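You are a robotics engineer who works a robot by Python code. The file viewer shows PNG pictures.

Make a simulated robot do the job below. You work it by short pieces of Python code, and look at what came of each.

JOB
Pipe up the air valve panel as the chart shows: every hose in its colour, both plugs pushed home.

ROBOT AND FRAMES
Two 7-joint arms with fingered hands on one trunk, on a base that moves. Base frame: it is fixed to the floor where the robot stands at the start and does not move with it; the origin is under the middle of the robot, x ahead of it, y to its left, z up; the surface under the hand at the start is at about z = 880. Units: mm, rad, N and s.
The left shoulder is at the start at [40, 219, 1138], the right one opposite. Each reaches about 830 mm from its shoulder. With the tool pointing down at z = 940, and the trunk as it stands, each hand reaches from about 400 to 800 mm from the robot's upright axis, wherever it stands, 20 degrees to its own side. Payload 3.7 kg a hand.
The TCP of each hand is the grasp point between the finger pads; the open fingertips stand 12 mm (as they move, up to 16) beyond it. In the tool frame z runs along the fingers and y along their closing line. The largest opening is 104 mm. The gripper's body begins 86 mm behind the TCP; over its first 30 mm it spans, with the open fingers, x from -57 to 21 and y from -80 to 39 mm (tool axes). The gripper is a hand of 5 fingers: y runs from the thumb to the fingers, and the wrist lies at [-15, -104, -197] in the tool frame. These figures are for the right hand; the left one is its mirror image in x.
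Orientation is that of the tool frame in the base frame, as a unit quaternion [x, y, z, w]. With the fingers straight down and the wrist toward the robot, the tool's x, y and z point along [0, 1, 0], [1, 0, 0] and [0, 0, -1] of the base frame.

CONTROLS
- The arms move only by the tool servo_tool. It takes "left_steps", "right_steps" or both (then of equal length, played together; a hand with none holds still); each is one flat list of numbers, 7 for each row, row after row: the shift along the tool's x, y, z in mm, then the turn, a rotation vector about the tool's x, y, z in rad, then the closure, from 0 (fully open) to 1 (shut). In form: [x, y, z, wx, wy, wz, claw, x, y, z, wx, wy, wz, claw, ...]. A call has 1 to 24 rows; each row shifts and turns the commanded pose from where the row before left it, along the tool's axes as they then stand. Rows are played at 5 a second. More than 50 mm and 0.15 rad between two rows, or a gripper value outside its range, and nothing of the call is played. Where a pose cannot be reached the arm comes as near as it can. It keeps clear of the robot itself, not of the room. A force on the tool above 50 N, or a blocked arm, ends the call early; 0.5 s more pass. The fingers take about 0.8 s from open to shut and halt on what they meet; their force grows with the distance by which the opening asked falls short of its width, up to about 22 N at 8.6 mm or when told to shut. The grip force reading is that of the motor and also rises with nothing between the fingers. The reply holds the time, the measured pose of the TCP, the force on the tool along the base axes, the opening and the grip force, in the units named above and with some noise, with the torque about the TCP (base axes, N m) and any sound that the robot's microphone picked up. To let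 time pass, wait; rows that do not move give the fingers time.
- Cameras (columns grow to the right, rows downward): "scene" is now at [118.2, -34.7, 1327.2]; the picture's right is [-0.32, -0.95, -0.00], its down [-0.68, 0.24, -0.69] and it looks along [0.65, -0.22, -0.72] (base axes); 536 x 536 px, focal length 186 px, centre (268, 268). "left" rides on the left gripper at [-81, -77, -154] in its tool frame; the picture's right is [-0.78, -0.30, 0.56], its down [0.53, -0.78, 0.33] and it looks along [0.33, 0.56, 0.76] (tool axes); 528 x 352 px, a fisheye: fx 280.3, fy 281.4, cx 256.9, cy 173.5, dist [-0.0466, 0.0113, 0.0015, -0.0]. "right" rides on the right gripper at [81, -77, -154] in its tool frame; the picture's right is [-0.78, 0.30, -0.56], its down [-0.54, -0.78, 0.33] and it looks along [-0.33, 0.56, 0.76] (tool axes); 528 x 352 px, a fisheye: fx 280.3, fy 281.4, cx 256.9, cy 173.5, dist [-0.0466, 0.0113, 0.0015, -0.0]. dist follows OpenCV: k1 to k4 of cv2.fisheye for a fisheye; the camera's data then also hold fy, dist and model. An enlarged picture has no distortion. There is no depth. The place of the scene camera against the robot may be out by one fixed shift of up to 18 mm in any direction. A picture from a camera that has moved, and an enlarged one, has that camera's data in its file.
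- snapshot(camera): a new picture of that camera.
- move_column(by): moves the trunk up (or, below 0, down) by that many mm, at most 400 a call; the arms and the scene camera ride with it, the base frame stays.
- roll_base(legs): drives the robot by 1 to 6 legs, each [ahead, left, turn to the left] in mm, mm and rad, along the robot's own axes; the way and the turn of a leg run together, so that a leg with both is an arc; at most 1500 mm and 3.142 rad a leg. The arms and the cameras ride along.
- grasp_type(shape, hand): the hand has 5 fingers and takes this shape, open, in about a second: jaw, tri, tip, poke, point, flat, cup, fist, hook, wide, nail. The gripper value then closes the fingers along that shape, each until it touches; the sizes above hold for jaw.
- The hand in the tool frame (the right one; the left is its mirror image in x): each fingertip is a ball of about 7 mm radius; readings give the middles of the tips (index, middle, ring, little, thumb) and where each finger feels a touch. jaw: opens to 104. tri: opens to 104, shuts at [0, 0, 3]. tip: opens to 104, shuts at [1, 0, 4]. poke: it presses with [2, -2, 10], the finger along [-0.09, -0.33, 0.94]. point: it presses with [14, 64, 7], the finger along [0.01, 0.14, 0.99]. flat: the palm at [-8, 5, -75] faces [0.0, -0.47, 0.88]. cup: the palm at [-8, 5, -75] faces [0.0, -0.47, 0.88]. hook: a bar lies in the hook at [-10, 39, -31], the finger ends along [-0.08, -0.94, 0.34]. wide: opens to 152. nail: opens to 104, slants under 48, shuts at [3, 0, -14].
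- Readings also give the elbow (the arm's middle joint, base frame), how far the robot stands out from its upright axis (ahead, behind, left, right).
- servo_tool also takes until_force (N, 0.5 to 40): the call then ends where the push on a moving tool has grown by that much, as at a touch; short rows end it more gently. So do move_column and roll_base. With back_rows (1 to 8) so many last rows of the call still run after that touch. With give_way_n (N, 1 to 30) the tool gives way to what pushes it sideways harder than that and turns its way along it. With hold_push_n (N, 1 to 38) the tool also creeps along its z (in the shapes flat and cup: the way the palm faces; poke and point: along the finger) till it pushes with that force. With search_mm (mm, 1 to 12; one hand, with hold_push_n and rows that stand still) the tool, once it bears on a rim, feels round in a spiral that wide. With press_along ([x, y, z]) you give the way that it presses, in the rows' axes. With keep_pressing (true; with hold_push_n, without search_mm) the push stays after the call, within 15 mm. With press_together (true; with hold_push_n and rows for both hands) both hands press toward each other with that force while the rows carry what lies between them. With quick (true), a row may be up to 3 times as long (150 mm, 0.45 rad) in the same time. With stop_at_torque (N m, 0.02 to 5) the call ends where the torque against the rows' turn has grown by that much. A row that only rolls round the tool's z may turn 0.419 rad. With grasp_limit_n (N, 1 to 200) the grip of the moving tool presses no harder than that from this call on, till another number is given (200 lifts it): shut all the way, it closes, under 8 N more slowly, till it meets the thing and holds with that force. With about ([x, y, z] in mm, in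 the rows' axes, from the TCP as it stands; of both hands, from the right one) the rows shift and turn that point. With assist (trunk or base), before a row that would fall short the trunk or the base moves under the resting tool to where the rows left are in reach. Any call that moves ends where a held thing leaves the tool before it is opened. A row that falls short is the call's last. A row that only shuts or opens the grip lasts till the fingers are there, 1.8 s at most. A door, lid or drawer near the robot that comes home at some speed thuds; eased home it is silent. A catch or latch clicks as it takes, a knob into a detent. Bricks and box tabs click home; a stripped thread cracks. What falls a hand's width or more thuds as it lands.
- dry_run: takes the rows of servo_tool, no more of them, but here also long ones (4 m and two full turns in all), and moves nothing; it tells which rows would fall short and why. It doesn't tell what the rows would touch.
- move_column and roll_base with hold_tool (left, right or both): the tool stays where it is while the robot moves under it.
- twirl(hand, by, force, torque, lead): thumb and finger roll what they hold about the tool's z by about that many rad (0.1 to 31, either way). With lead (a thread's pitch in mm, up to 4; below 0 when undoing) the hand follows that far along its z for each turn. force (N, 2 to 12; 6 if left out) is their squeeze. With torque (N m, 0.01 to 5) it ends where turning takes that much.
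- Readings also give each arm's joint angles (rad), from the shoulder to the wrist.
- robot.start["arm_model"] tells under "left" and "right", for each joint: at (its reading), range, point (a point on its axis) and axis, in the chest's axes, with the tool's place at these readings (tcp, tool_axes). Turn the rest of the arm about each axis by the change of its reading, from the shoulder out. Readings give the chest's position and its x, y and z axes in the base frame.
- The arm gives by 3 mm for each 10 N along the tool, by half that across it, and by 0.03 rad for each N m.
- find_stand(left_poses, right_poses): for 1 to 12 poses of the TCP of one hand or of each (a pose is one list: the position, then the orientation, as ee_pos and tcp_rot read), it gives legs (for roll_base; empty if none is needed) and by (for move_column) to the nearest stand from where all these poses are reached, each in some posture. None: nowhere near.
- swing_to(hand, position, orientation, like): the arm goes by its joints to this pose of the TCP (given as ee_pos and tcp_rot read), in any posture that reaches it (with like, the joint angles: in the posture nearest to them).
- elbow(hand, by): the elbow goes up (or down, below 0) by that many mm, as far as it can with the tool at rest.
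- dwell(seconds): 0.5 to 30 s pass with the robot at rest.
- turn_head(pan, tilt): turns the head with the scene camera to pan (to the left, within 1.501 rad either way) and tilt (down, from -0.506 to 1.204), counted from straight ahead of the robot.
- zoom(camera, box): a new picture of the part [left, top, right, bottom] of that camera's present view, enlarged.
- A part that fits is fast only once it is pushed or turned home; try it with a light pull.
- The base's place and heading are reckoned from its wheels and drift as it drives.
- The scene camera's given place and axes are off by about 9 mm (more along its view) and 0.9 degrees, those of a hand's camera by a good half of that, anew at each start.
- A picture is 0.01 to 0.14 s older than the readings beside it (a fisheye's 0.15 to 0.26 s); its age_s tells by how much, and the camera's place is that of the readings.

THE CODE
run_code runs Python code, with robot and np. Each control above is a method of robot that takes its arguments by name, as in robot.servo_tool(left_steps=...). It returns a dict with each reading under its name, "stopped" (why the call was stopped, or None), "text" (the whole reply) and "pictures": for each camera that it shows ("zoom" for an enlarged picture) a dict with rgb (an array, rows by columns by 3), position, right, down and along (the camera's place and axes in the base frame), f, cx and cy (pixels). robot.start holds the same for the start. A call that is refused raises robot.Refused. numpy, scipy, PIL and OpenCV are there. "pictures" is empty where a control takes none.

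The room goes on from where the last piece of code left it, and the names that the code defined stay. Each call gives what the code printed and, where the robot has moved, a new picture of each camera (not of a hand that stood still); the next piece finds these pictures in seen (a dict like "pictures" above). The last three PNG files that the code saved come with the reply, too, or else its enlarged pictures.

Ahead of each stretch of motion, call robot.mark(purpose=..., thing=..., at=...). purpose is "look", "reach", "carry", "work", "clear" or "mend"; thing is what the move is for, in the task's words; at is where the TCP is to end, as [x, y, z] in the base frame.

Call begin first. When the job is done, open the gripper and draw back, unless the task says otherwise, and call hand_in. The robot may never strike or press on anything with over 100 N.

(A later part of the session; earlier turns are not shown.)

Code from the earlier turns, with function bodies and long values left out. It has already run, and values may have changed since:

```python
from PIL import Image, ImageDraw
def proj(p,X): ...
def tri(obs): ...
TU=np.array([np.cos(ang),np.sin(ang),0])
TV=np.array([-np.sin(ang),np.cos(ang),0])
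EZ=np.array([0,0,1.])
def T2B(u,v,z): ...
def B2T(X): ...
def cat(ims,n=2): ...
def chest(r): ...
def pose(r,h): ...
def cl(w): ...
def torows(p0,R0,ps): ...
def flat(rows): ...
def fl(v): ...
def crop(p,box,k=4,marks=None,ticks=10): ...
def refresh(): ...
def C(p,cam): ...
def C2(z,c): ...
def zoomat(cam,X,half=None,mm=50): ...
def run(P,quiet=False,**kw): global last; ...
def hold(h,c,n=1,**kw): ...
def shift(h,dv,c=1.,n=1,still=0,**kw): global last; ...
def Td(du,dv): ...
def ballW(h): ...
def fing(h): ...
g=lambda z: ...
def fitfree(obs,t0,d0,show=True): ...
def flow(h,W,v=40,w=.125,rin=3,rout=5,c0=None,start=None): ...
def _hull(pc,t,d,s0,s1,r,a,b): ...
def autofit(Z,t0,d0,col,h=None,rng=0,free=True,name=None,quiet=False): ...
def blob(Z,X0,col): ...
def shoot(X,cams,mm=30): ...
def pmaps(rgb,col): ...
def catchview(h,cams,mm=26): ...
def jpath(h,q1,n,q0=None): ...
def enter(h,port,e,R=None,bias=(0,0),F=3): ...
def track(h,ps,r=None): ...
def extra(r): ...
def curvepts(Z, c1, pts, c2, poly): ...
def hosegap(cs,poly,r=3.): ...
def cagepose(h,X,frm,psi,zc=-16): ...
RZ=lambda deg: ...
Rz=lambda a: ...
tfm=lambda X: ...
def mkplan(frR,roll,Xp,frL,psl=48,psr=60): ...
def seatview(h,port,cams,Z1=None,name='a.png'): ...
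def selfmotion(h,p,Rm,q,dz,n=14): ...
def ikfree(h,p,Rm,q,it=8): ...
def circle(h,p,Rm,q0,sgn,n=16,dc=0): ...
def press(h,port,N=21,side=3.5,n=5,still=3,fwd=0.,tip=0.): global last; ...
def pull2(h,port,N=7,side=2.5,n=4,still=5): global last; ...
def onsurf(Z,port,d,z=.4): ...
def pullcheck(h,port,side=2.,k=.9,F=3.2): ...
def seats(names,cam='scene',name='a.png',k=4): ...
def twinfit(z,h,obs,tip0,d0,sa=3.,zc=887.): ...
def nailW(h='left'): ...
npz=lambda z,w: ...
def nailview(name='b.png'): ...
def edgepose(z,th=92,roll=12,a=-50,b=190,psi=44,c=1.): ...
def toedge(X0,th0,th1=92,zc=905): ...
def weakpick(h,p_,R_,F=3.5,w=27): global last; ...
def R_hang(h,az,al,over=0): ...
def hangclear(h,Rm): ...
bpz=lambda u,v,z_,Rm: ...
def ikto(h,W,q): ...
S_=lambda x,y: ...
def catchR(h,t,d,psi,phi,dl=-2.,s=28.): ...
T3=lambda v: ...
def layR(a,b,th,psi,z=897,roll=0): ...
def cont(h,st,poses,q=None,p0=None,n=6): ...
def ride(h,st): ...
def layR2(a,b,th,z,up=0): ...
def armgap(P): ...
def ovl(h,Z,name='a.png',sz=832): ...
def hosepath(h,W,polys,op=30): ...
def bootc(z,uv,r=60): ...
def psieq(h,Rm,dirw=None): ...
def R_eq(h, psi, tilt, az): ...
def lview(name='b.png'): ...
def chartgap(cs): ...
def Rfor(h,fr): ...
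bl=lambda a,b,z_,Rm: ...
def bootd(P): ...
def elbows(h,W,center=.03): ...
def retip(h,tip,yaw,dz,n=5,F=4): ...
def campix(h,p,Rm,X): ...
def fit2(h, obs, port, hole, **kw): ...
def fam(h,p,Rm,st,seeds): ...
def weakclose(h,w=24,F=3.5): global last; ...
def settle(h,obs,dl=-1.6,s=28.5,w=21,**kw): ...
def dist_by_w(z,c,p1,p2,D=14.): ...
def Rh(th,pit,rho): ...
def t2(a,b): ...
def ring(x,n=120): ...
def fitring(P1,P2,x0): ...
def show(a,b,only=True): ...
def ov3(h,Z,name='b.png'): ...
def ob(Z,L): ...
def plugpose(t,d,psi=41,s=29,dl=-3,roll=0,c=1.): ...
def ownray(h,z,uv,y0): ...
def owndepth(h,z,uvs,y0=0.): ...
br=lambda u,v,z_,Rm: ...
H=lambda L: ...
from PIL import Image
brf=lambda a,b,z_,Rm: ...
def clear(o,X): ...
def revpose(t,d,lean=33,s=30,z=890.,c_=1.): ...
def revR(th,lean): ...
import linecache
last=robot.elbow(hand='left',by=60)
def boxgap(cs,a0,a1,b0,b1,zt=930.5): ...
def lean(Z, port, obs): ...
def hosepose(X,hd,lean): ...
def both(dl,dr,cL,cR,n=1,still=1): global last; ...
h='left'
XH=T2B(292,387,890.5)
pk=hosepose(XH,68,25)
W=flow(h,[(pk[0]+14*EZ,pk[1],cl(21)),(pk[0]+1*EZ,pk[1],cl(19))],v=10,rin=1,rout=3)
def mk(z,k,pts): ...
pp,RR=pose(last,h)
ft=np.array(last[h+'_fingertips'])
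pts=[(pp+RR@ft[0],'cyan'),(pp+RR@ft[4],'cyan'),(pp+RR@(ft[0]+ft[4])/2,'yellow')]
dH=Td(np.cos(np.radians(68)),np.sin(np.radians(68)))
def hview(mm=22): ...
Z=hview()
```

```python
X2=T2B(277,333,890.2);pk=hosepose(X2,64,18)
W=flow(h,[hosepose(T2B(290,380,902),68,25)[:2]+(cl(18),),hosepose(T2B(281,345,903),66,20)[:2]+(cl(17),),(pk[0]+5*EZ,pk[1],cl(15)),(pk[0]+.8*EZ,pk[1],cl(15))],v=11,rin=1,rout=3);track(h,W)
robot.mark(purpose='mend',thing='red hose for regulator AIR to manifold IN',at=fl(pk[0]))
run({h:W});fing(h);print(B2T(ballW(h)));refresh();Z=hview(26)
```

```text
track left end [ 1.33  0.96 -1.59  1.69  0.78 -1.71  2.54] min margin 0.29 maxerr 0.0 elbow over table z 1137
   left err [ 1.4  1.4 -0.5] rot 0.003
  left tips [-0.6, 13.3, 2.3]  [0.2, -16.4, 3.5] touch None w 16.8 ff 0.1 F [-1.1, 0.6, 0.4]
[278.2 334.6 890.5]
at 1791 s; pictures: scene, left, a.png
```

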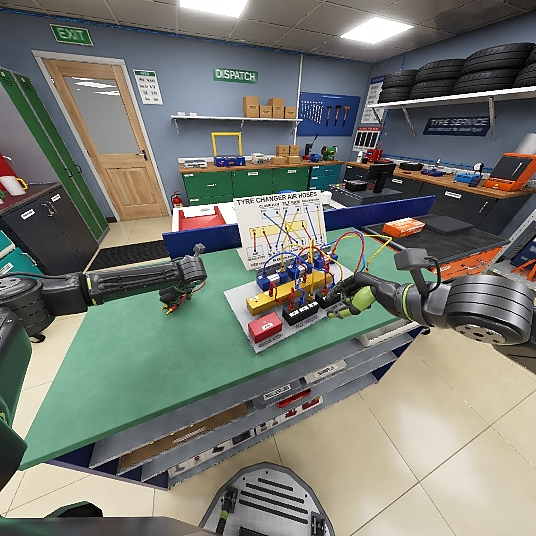

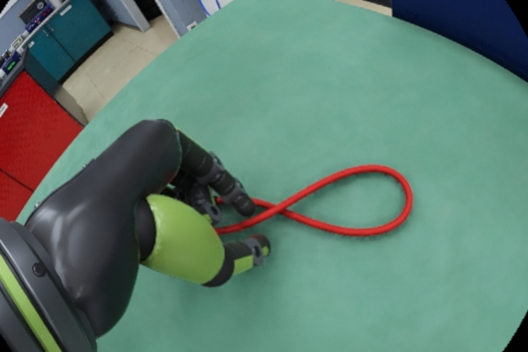

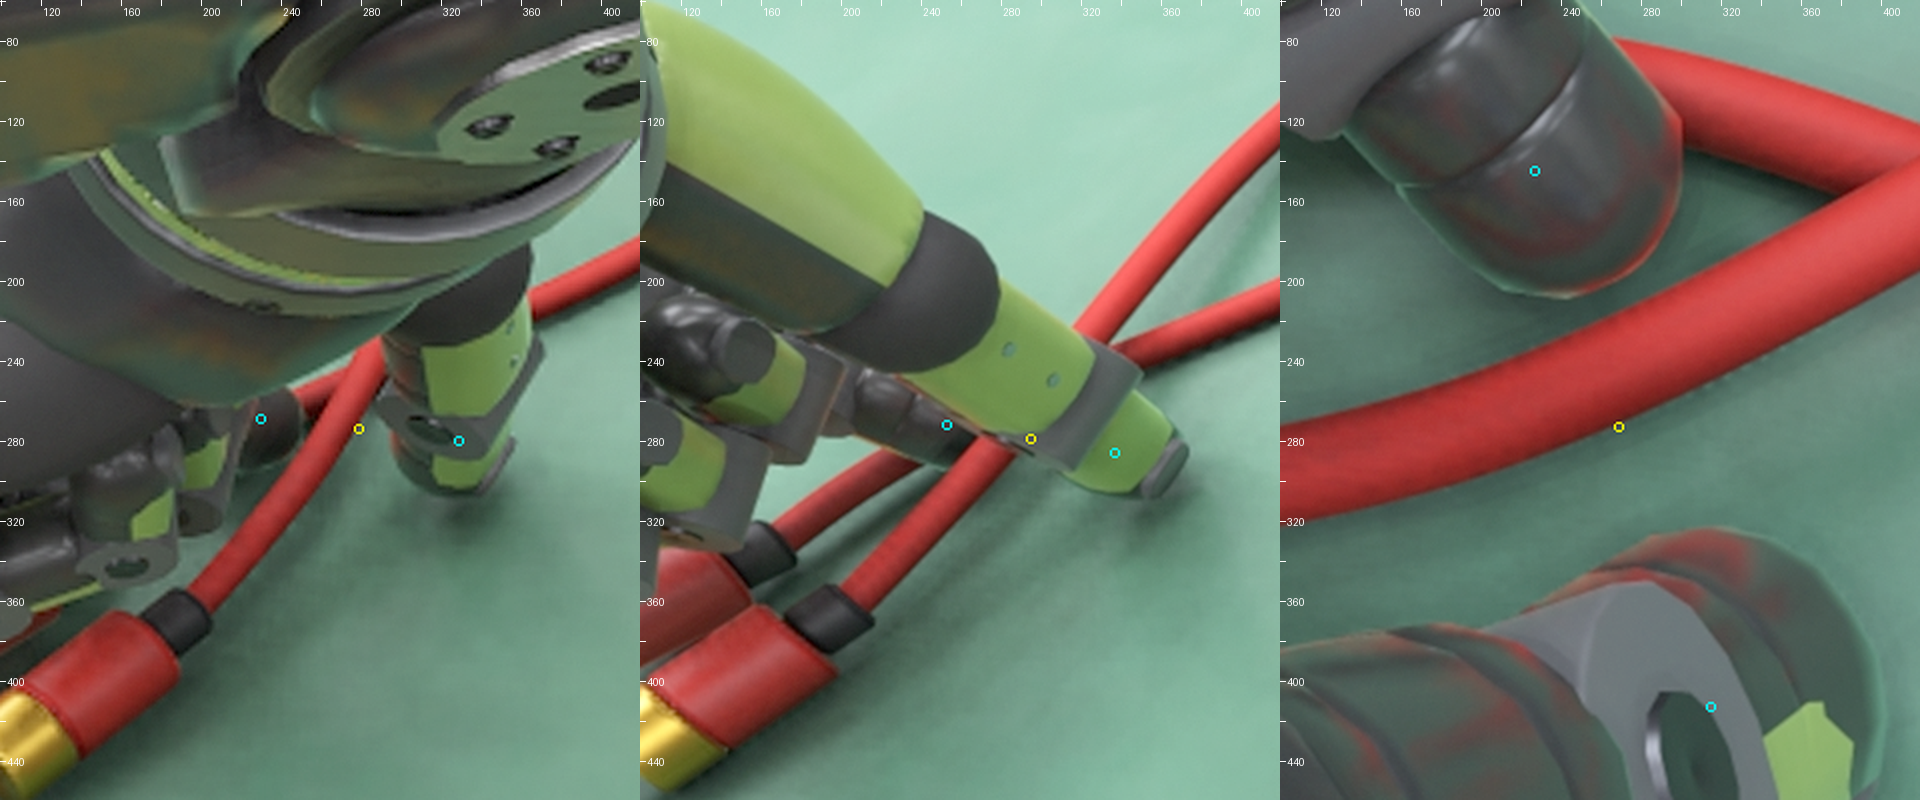

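```python
RR=pose(last,h)[1];shift(h,-.9*EZ+1.6*RR[:,1],c=cl(12),n=1);hold(h,1.,n=2,grasp_limit_n=7);fing(h);print(B2T(ballW(h)));refresh();Z=hview(26)
```

```text
left tips [-3.2, 5.7, 4.7]  [-1.5, -9.3, 4.3] touch [None, None, None, None, [3.8, -11.8, 11.5]] w 0.3 ff 7.2 F [-1.6, -0.4, 2.6]
[276.5 334.6 890. ]
at 1794 s; pictures: scene, left, a.png
```

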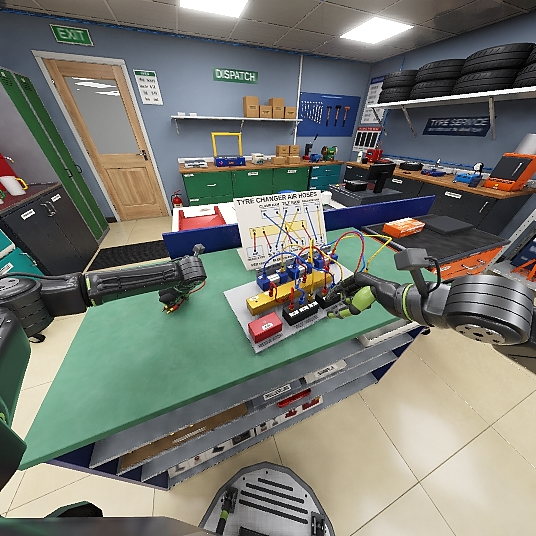

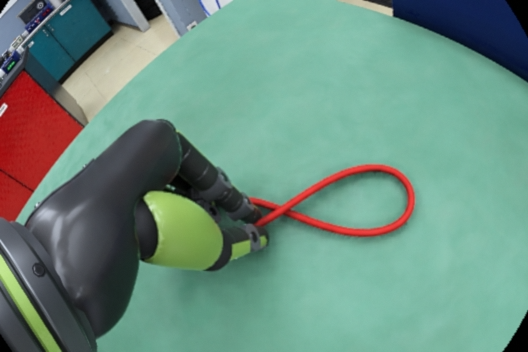

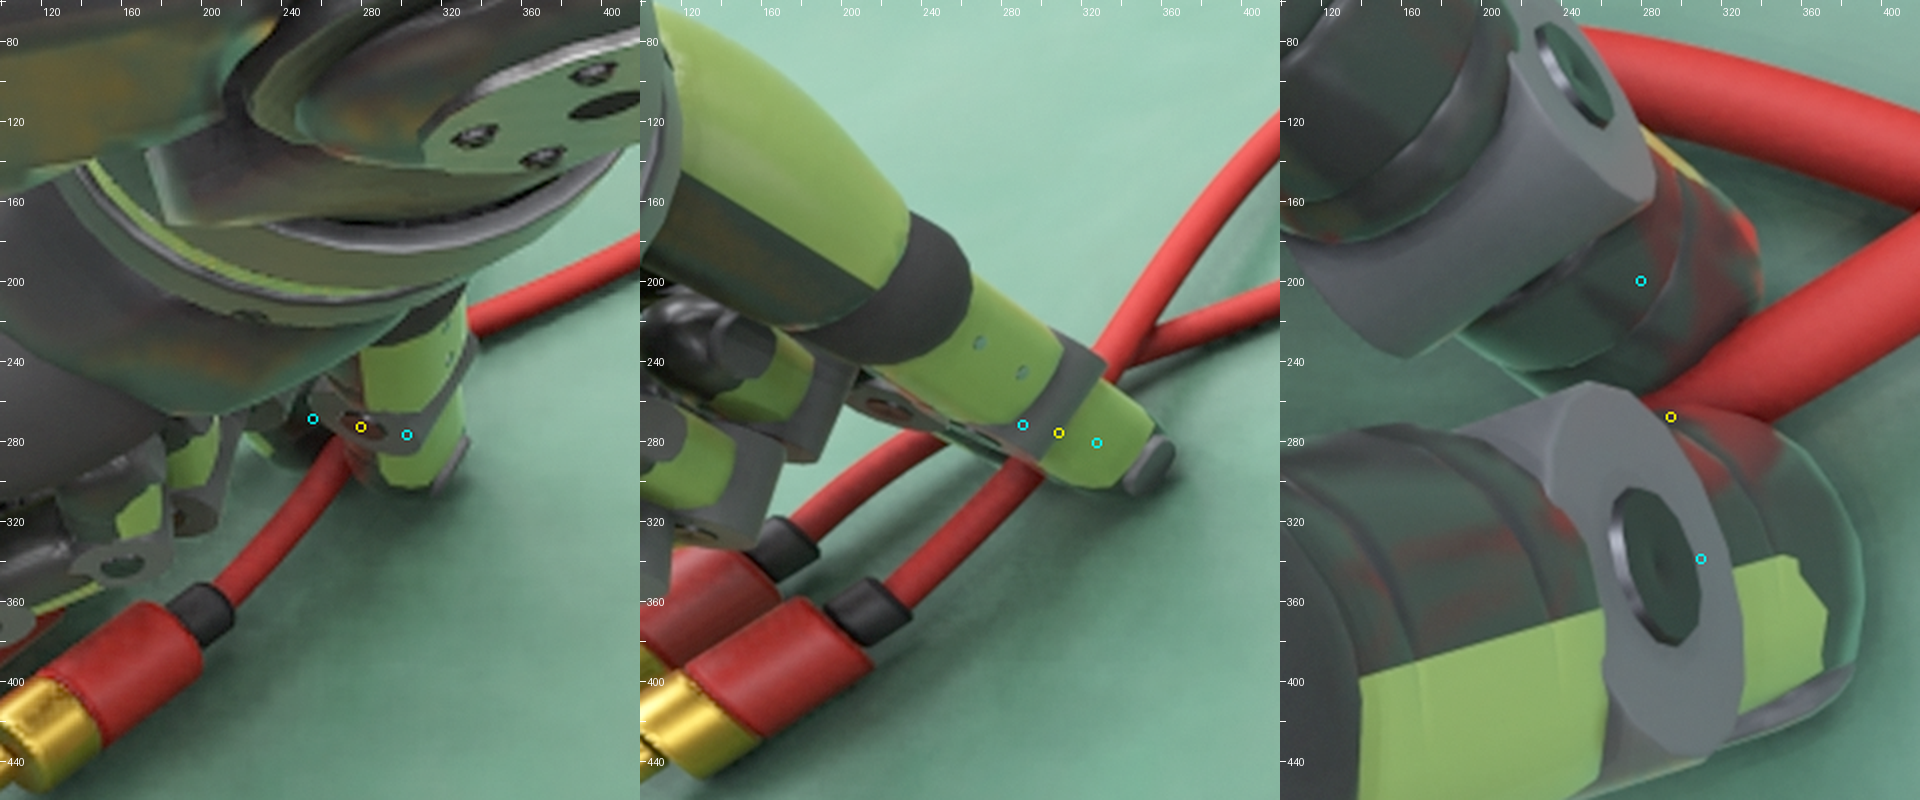

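```python
robot.mark(purpose='carry',thing='red hose for regulator AIR to manifold IN',at=fl(pose(last,h)[0]+22*EZ))
shift(h,22*EZ,n=4,still=2);fing(h);print(B2T(ballW(h)));refresh();Z=hview(40)
```

```text
left tips [-1.8, 6.3, 4.7]  [-0.3, -9.9, 4.1] touch None w 0.3 ff 3.3 F [-0.3, 0.5, -0.2]
[275.7 334.  909.9]
at 1795 s; pictures: scene, left, a.png
```

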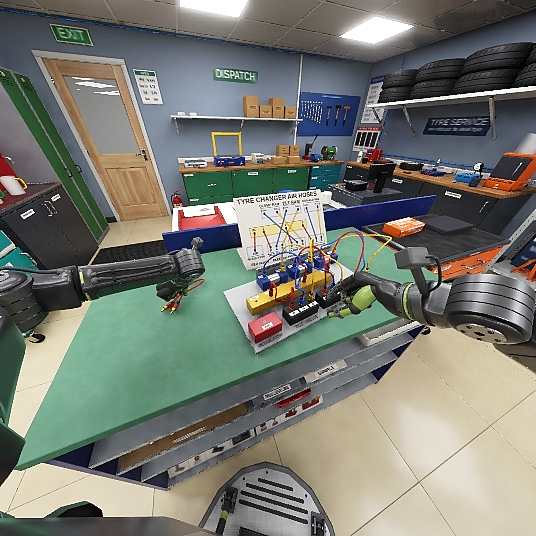

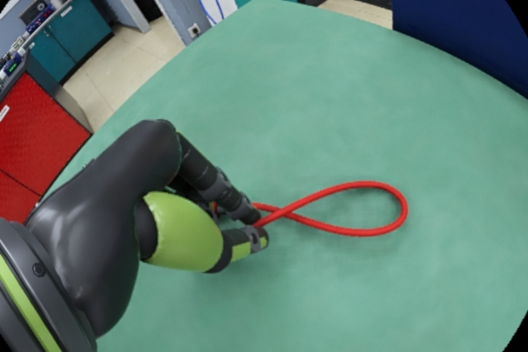

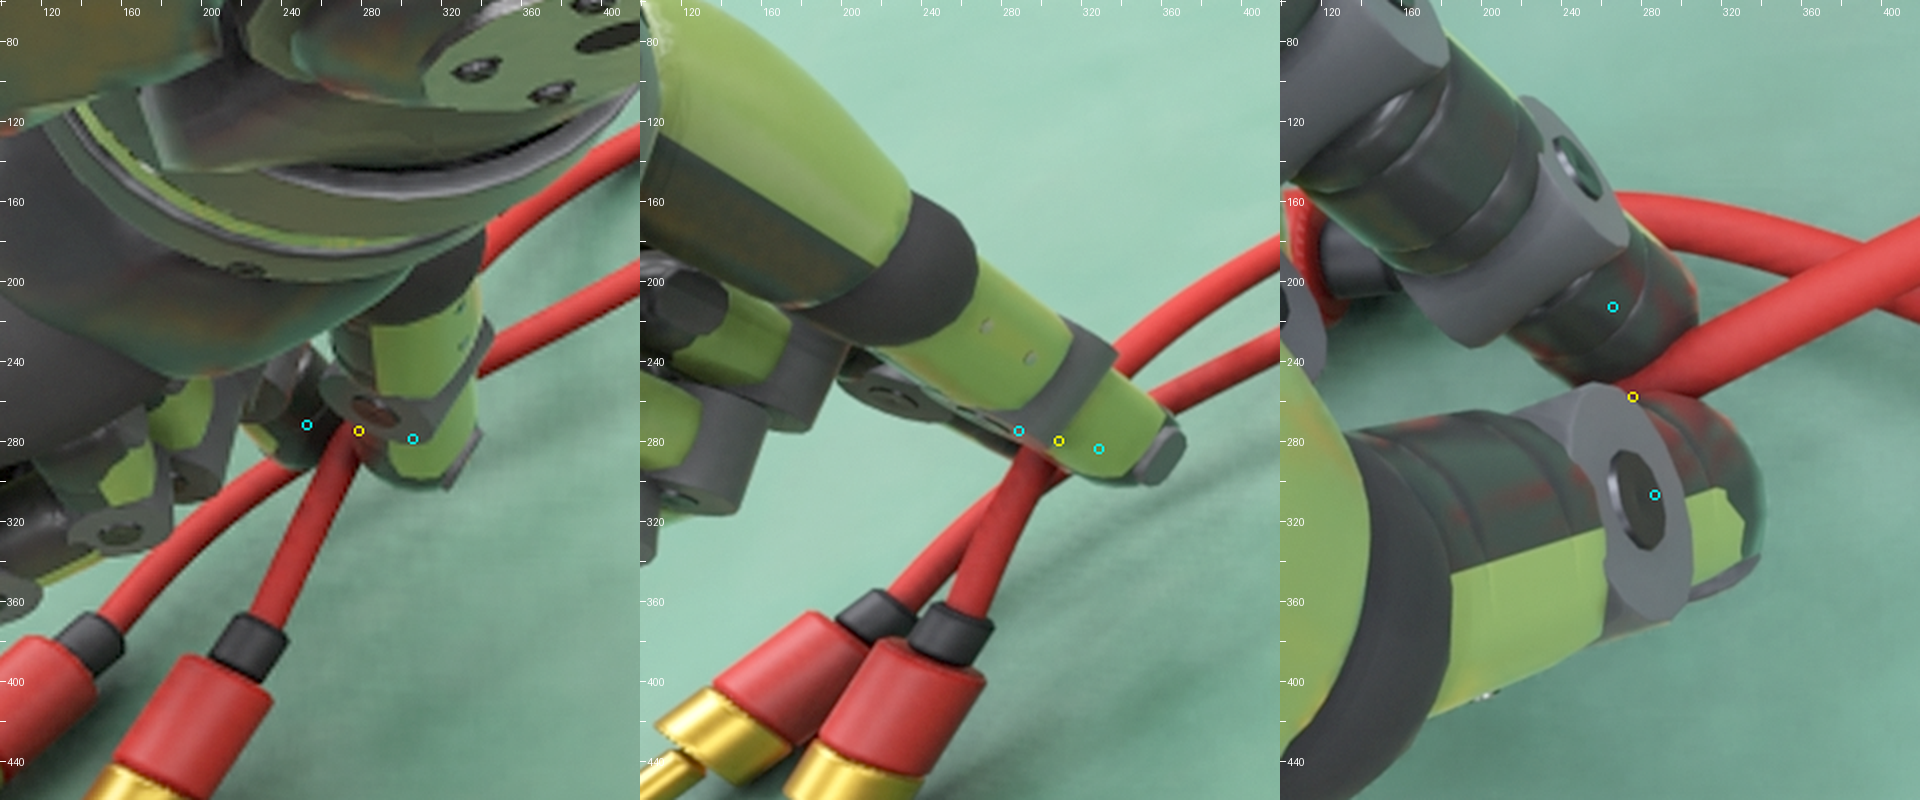

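```python
pp,RR=pose(last,h);W=flow(h,[hosepose(T2B(285,325,975),62,20)],v=12,rin=2,rout=3);track(h,W)
robot.mark(purpose='carry',thing='red hose for regulator AIR to manifold IN',at=fl(W[-1][0]))
run({h:W},grasp_limit_n=12);fing(h);print(B2T(ballW(h)));refresh();Z=hview(40)
z=zoomat('scene',T2B(285,335,930),mm=110);z2=zoomat('right',T2B(285,335,930),mm=110);cat([Image.fromarray(g(x)['rgb']).resize((800,800),Image.LANCZOS) for x in(z,z2)],2).save('b.png')
```

```text
track left end [ 1.5   1.01 -1.55  1.81  0.86 -1.84  2.48] min margin 0.17 maxerr 0.0 elbow over table z 1152
   left err [ 0.1 -1.1  0.2] rot 0.007
  left tips [-2.4, 4.5, 4.1]  [-0.3, -9.9, 4.1] touch None w 0.3 ff 5.0 F [0.2, 0.5, 0.5]
[285.2 324.  975.2]
at 1797 s; pictures: scene, left, a.png, b.png
```

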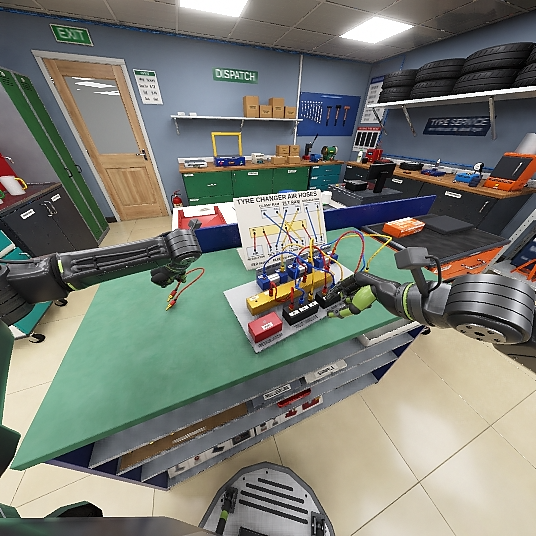

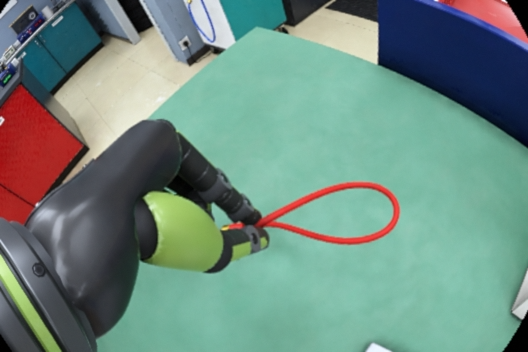

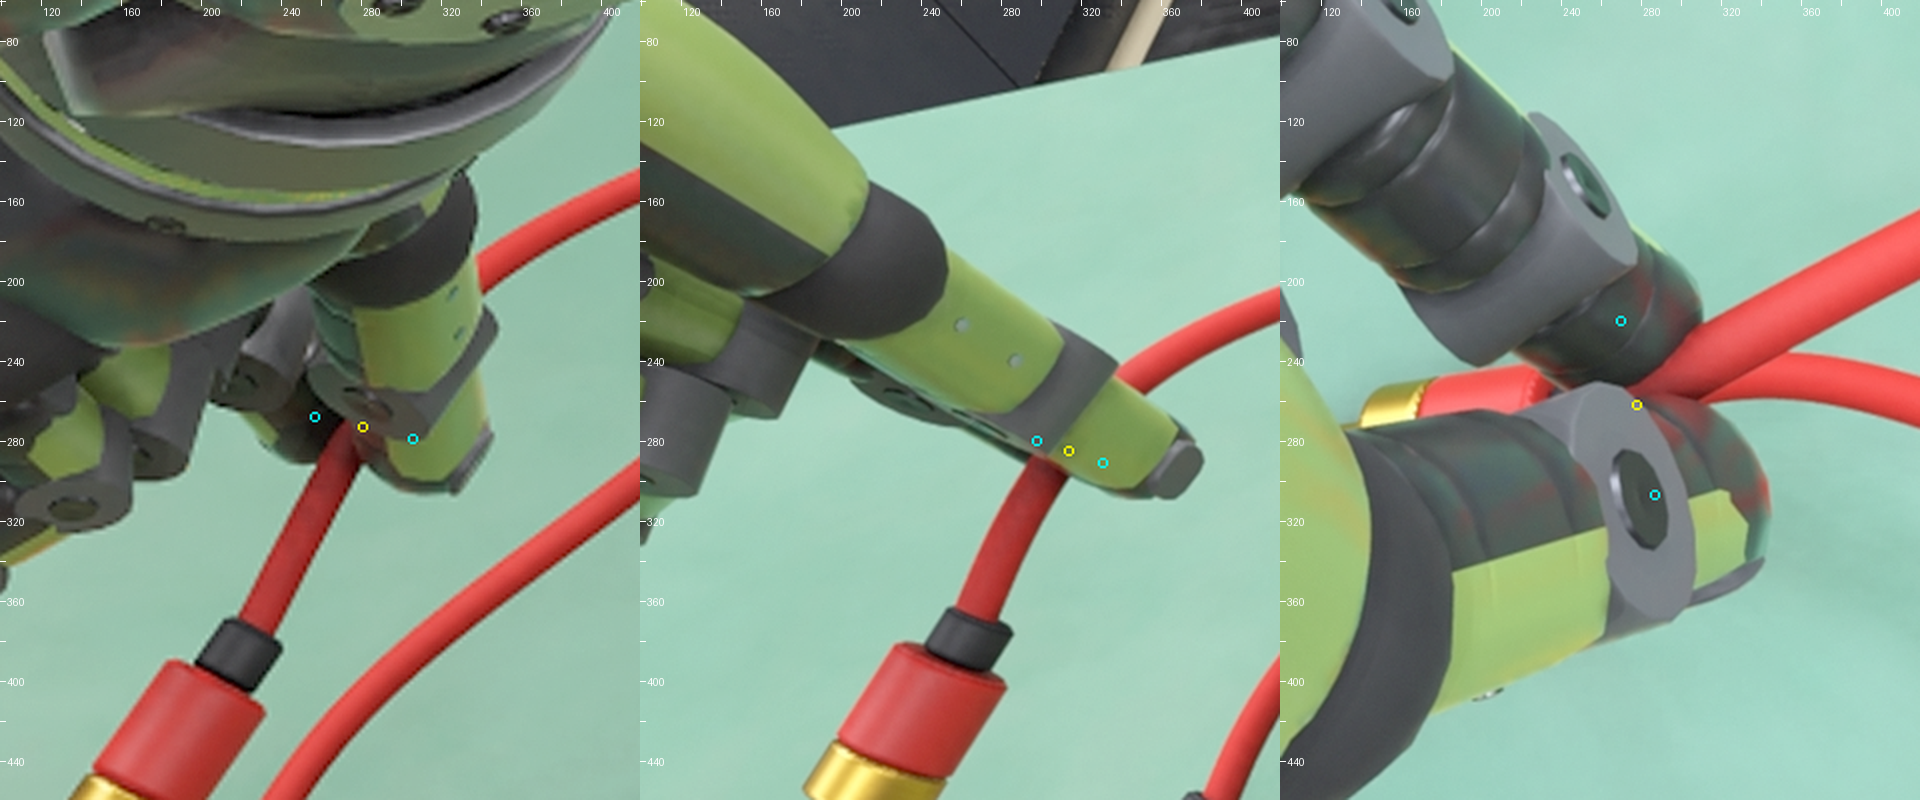

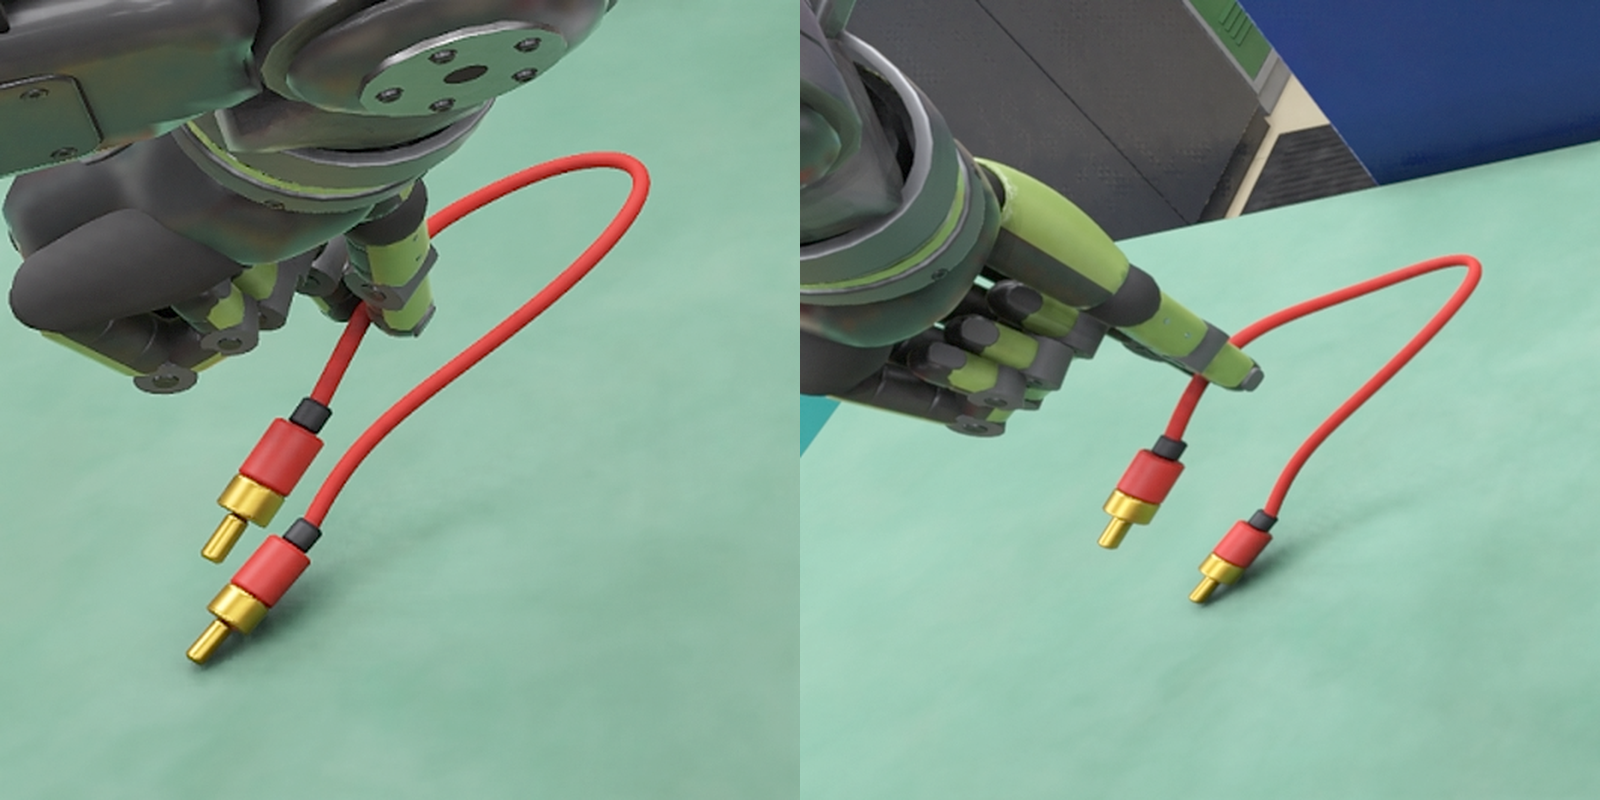

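```python
c,Cm=chest(last)
Wp=[hosepose(T2B(308,295,1090),50,38),hosepose(T2B(345,255,1205),30,55),hosepose(T2B(385,215,1290),12,66),hosepose(T2B(415,185,1340),0,72)]
W=flow(h,Wp,v=22,w=.1,rin=3,rout=6);print(len(W));track(h,W);elbows(h,W,0.)
for x in Wp: print(B2T(x[0]+x[1]@[15,-104,-197]).round(),B2T(x[0]+x[1]@[-81,-77,-154]).round())
print(robot.dry_run(left_steps=flat(torows(*pose(last,h),W[:24])))['text'][:300])
```

```text
24
  track left end [ 1.78  1.26 -1.    2.15  1.3  -1.09  2.05] min margin 0.17 maxerr 0.0 elbow over table z 1171
[[  53   33   12  -10  -29  -37  -34  -26]
 [ 122  113  101   86   71   63   65   71]
 [1172 1184 1195 1204 1208 1212 1218 1223]]
[ 300.  124. 1239.] [ 345.  220. 1264.]
[ 247.   78. 1307.] [ 311.  147. 1361.]
[ 221.   74. 1357.] [ 292.  117. 1428.]
[ 219.   81. 1387.] [ 290.  108. 1465.]
every row is in reach
left fingertips at the last pose, as now bent (base frame): [[779.0, -344.0, 1342.0], [716.0, -338.0, 1351.0], [705.0, -339.0, 1338.0], [696.0, -338.0, 1328.0], [775.0, -359.0, 1340.0]]
at 1797 s; pictures: scene
```

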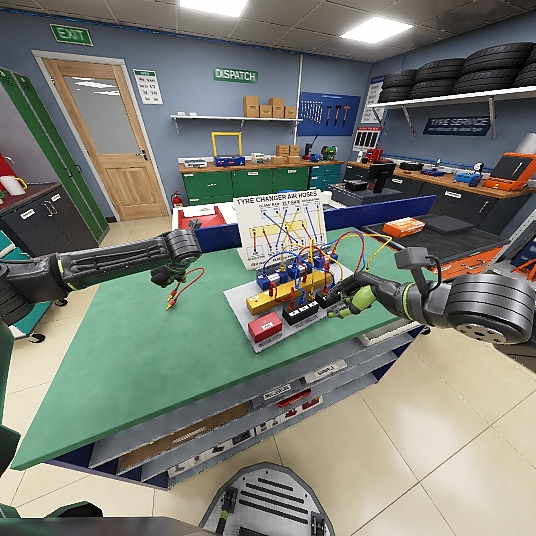

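```python
W=flow(h,[Wp[0],hosepose(T2B(335,265,1175),35,51)],v=20,w=.1,rin=3,rout=4)
robot.mark(purpose='carry',thing='red hose for regulator AIR to manifold IN',at=fl(Wp[-1][0]))
run({h:W});fing(h);print(B2T(ballW(h)));refresh();Z=hview(40)
z=zoomat('scene',T2B(345,285,1040),mm=200);z2=zoomat('right',T2B(345,285,1040),mm=200);cat([Image.fromarray(g(x)['rgb']).resize((800,800),Image.LANCZOS) for x in(z,z2)],2).save('b.png')
```

```text
left err [1.4 2.1 0.2] rot 0.004
  left tips [-1.7, 4.5, 4.2]  [-0.3, -9.9, 4.1] touch None w 0.3 ff 5.6 F [-0.2, -0.6, -0.4]
[ 336.1  267.3 1175.1]
at 1803 s; pictures: scene, left, a.png, b.png
```

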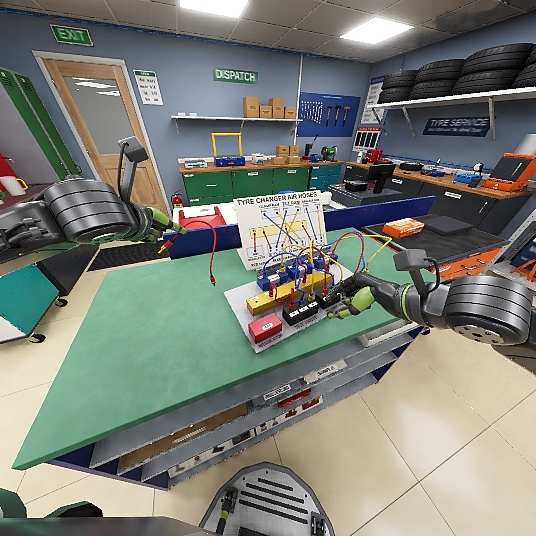

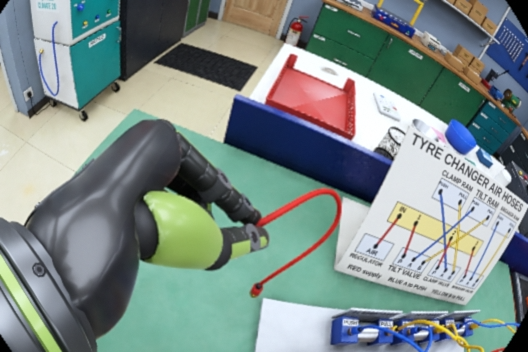

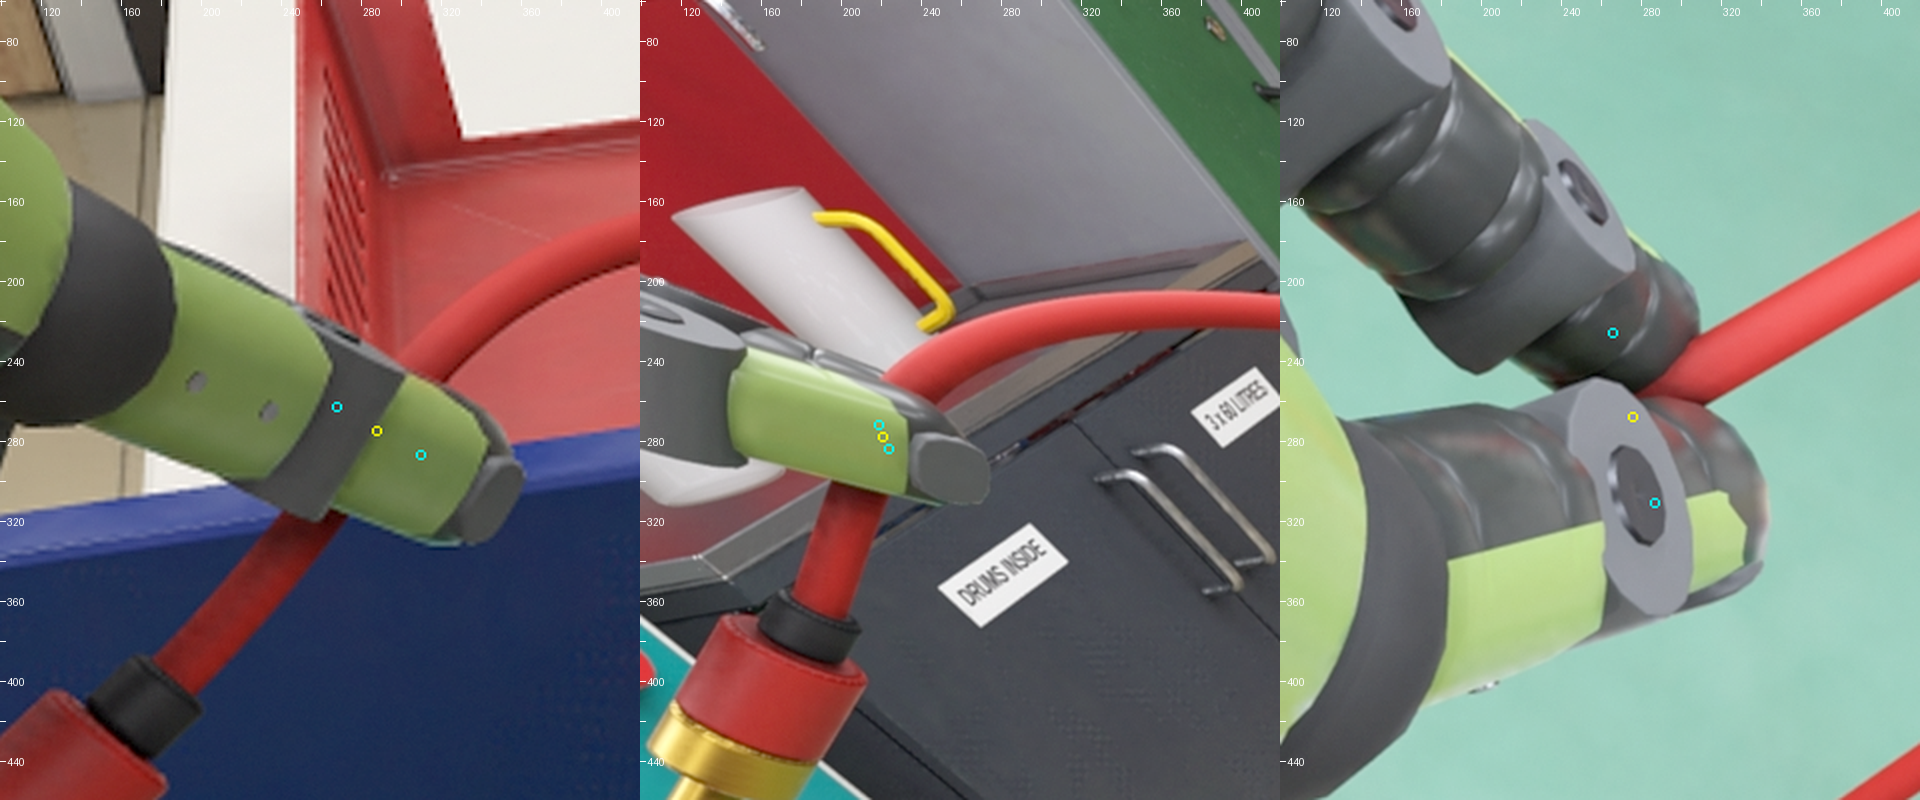

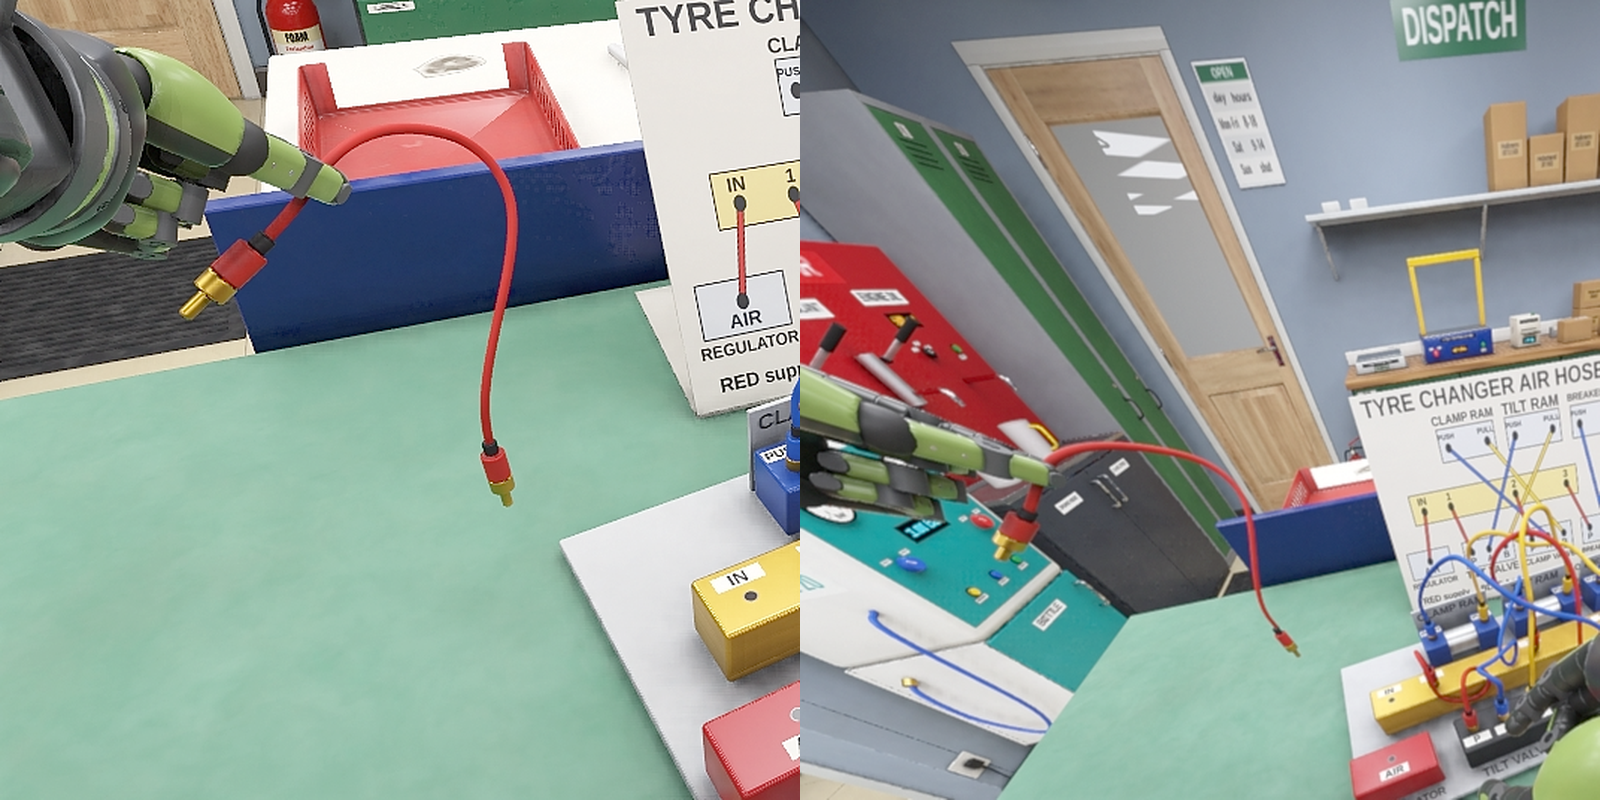

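```python
X0,_=tri([(C(z,'scene'),497*z['rgb'].shape[1]/800,475*z['rgb'].shape[0]/800),(C(z2,'right'),488*z2['rgb'].shape[1]/800,643*z2['rgb'].shape[0]/800)]);print(B2T(X0),_)
Z=shoot(X0,('scene','right','left'),40)
cat([crop(g(x),(100,60,420,460),2,ticks=20) for x in Z.values()],3).save('a.png')
```

```text
[383.3 299.  967.1] [0.1, 0.1]
at 1803 s; pictures: a.png
```

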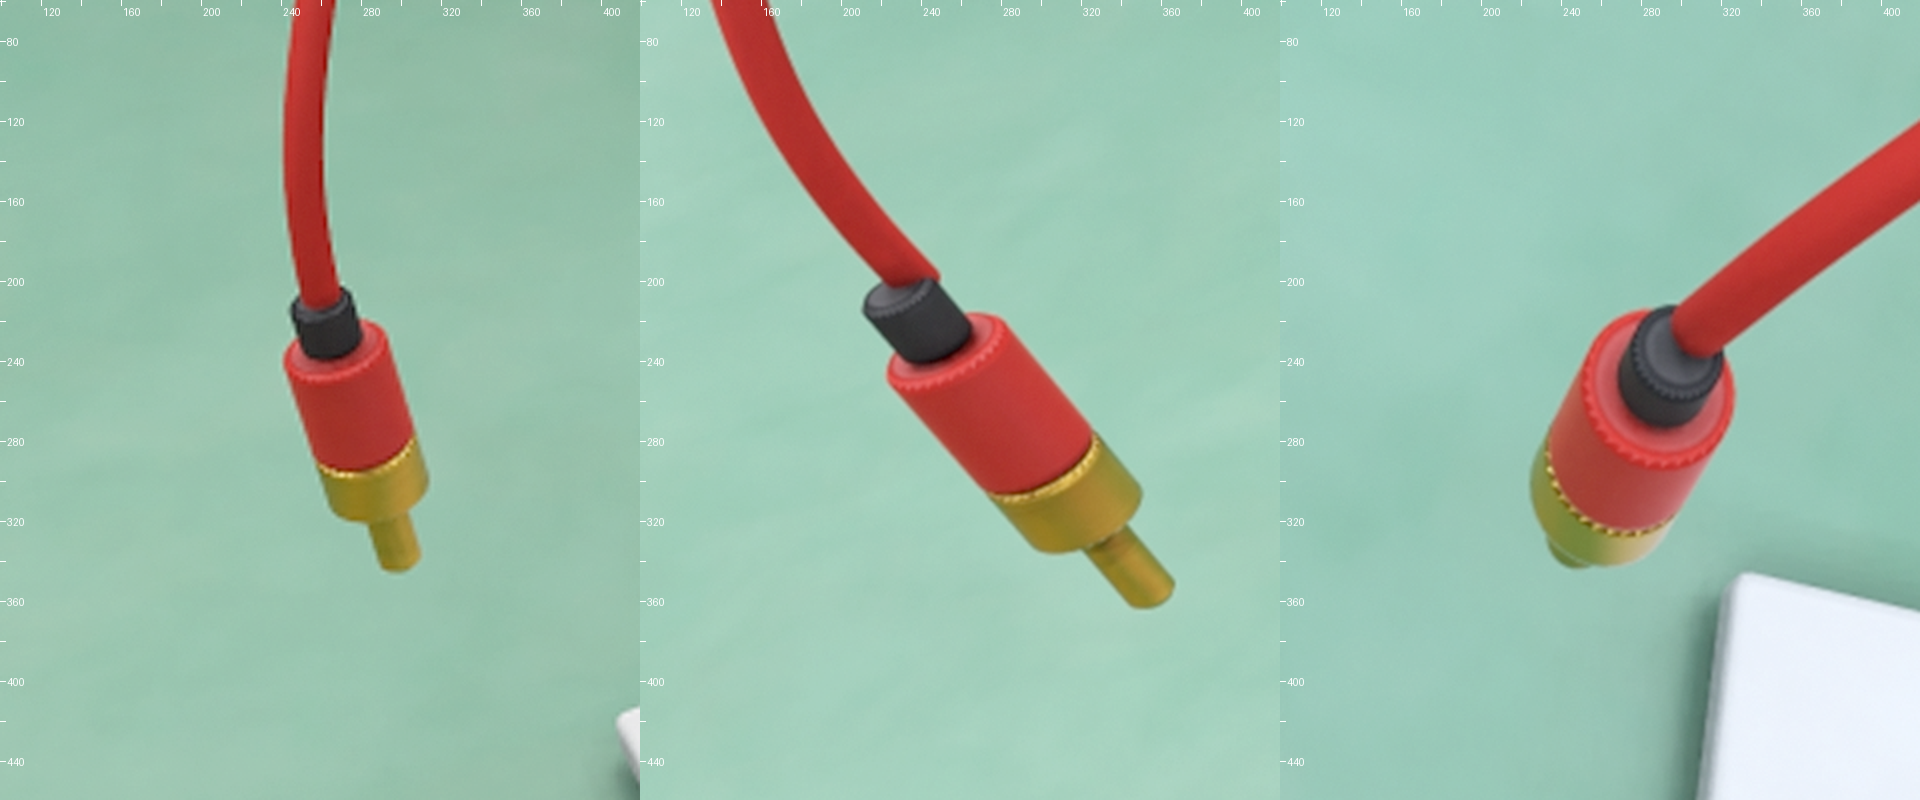

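```python
t,d=fitfree([(Z['scene'],'scene',0,(299,340),.6),(Z['scene'],'scene',47,(261,211),.6),(Z['right'],'right',0,(356,356),.6),(Z['right'],'right',47,(228,208),.6),(Z['left'],'left',47,(297,235),.6),(Z['left'],'left',0,(247,330),1.)],X0-20*EZ,-EZ)
print('T',B2T(t),'dirT',np.round([d@TU,d@TV,d[2]],2),'rel pinch',B2T(t)-B2T(ballW(h)))
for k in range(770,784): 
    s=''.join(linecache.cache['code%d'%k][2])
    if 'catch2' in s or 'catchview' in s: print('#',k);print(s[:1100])
```

```text
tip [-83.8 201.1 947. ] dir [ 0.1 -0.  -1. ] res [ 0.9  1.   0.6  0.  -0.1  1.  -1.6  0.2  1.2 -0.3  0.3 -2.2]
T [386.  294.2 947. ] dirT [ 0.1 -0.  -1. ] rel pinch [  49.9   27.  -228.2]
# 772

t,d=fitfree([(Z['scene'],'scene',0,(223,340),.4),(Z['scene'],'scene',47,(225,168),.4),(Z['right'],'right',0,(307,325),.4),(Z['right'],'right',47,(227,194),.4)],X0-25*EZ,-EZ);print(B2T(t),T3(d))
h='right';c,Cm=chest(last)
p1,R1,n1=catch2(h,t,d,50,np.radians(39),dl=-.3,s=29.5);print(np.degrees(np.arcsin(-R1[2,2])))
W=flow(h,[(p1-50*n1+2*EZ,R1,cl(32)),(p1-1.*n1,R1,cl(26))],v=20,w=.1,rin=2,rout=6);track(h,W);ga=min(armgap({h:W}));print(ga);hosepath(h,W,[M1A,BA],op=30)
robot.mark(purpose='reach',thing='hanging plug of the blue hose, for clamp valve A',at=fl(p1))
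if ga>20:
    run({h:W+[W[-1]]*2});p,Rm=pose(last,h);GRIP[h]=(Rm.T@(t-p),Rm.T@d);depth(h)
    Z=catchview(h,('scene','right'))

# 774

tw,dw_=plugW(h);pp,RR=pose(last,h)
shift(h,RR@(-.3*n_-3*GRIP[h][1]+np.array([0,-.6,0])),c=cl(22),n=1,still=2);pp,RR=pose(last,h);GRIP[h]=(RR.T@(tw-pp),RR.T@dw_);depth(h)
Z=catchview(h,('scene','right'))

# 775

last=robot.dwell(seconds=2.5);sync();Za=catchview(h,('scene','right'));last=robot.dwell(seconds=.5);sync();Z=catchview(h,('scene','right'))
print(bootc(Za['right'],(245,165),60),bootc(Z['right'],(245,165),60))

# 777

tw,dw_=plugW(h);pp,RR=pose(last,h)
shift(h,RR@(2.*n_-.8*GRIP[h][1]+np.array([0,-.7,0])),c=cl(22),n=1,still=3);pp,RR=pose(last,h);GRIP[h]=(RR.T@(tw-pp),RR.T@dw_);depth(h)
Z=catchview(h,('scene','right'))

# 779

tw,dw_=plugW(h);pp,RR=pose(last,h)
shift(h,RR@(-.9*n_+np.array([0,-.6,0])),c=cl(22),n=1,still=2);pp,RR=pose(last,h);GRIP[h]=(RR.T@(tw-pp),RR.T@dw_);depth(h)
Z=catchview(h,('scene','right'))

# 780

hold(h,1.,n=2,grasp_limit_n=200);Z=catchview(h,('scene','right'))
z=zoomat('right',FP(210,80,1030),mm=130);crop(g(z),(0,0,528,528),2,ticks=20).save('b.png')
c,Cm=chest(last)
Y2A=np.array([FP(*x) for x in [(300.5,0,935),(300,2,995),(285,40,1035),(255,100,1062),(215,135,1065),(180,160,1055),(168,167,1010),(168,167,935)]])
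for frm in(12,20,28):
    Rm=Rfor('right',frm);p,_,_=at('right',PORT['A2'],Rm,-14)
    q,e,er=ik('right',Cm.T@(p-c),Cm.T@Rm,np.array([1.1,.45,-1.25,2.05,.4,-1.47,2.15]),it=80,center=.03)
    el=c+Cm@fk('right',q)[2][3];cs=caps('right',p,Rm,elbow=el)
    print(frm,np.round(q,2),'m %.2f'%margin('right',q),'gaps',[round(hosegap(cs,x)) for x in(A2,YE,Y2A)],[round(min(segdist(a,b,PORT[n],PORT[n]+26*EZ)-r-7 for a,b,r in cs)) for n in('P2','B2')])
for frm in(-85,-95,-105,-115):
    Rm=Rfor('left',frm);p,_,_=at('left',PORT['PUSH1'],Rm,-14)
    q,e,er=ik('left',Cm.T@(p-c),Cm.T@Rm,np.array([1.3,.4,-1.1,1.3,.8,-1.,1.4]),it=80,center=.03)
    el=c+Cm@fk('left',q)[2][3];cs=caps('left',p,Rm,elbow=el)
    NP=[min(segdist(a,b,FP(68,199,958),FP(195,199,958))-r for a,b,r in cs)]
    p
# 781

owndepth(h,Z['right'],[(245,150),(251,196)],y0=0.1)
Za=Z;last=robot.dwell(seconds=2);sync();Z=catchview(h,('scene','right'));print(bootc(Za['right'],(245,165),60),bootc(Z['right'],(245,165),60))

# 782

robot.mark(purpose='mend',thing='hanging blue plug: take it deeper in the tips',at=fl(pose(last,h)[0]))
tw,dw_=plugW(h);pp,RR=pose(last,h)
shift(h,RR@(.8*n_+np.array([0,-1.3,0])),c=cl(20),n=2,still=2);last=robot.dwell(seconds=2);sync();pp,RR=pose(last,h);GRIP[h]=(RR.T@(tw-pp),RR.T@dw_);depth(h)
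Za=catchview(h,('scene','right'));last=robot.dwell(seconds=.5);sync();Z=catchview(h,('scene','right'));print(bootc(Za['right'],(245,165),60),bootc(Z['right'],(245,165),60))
at 1803 s; pictures: none, as the robot has not moved
```

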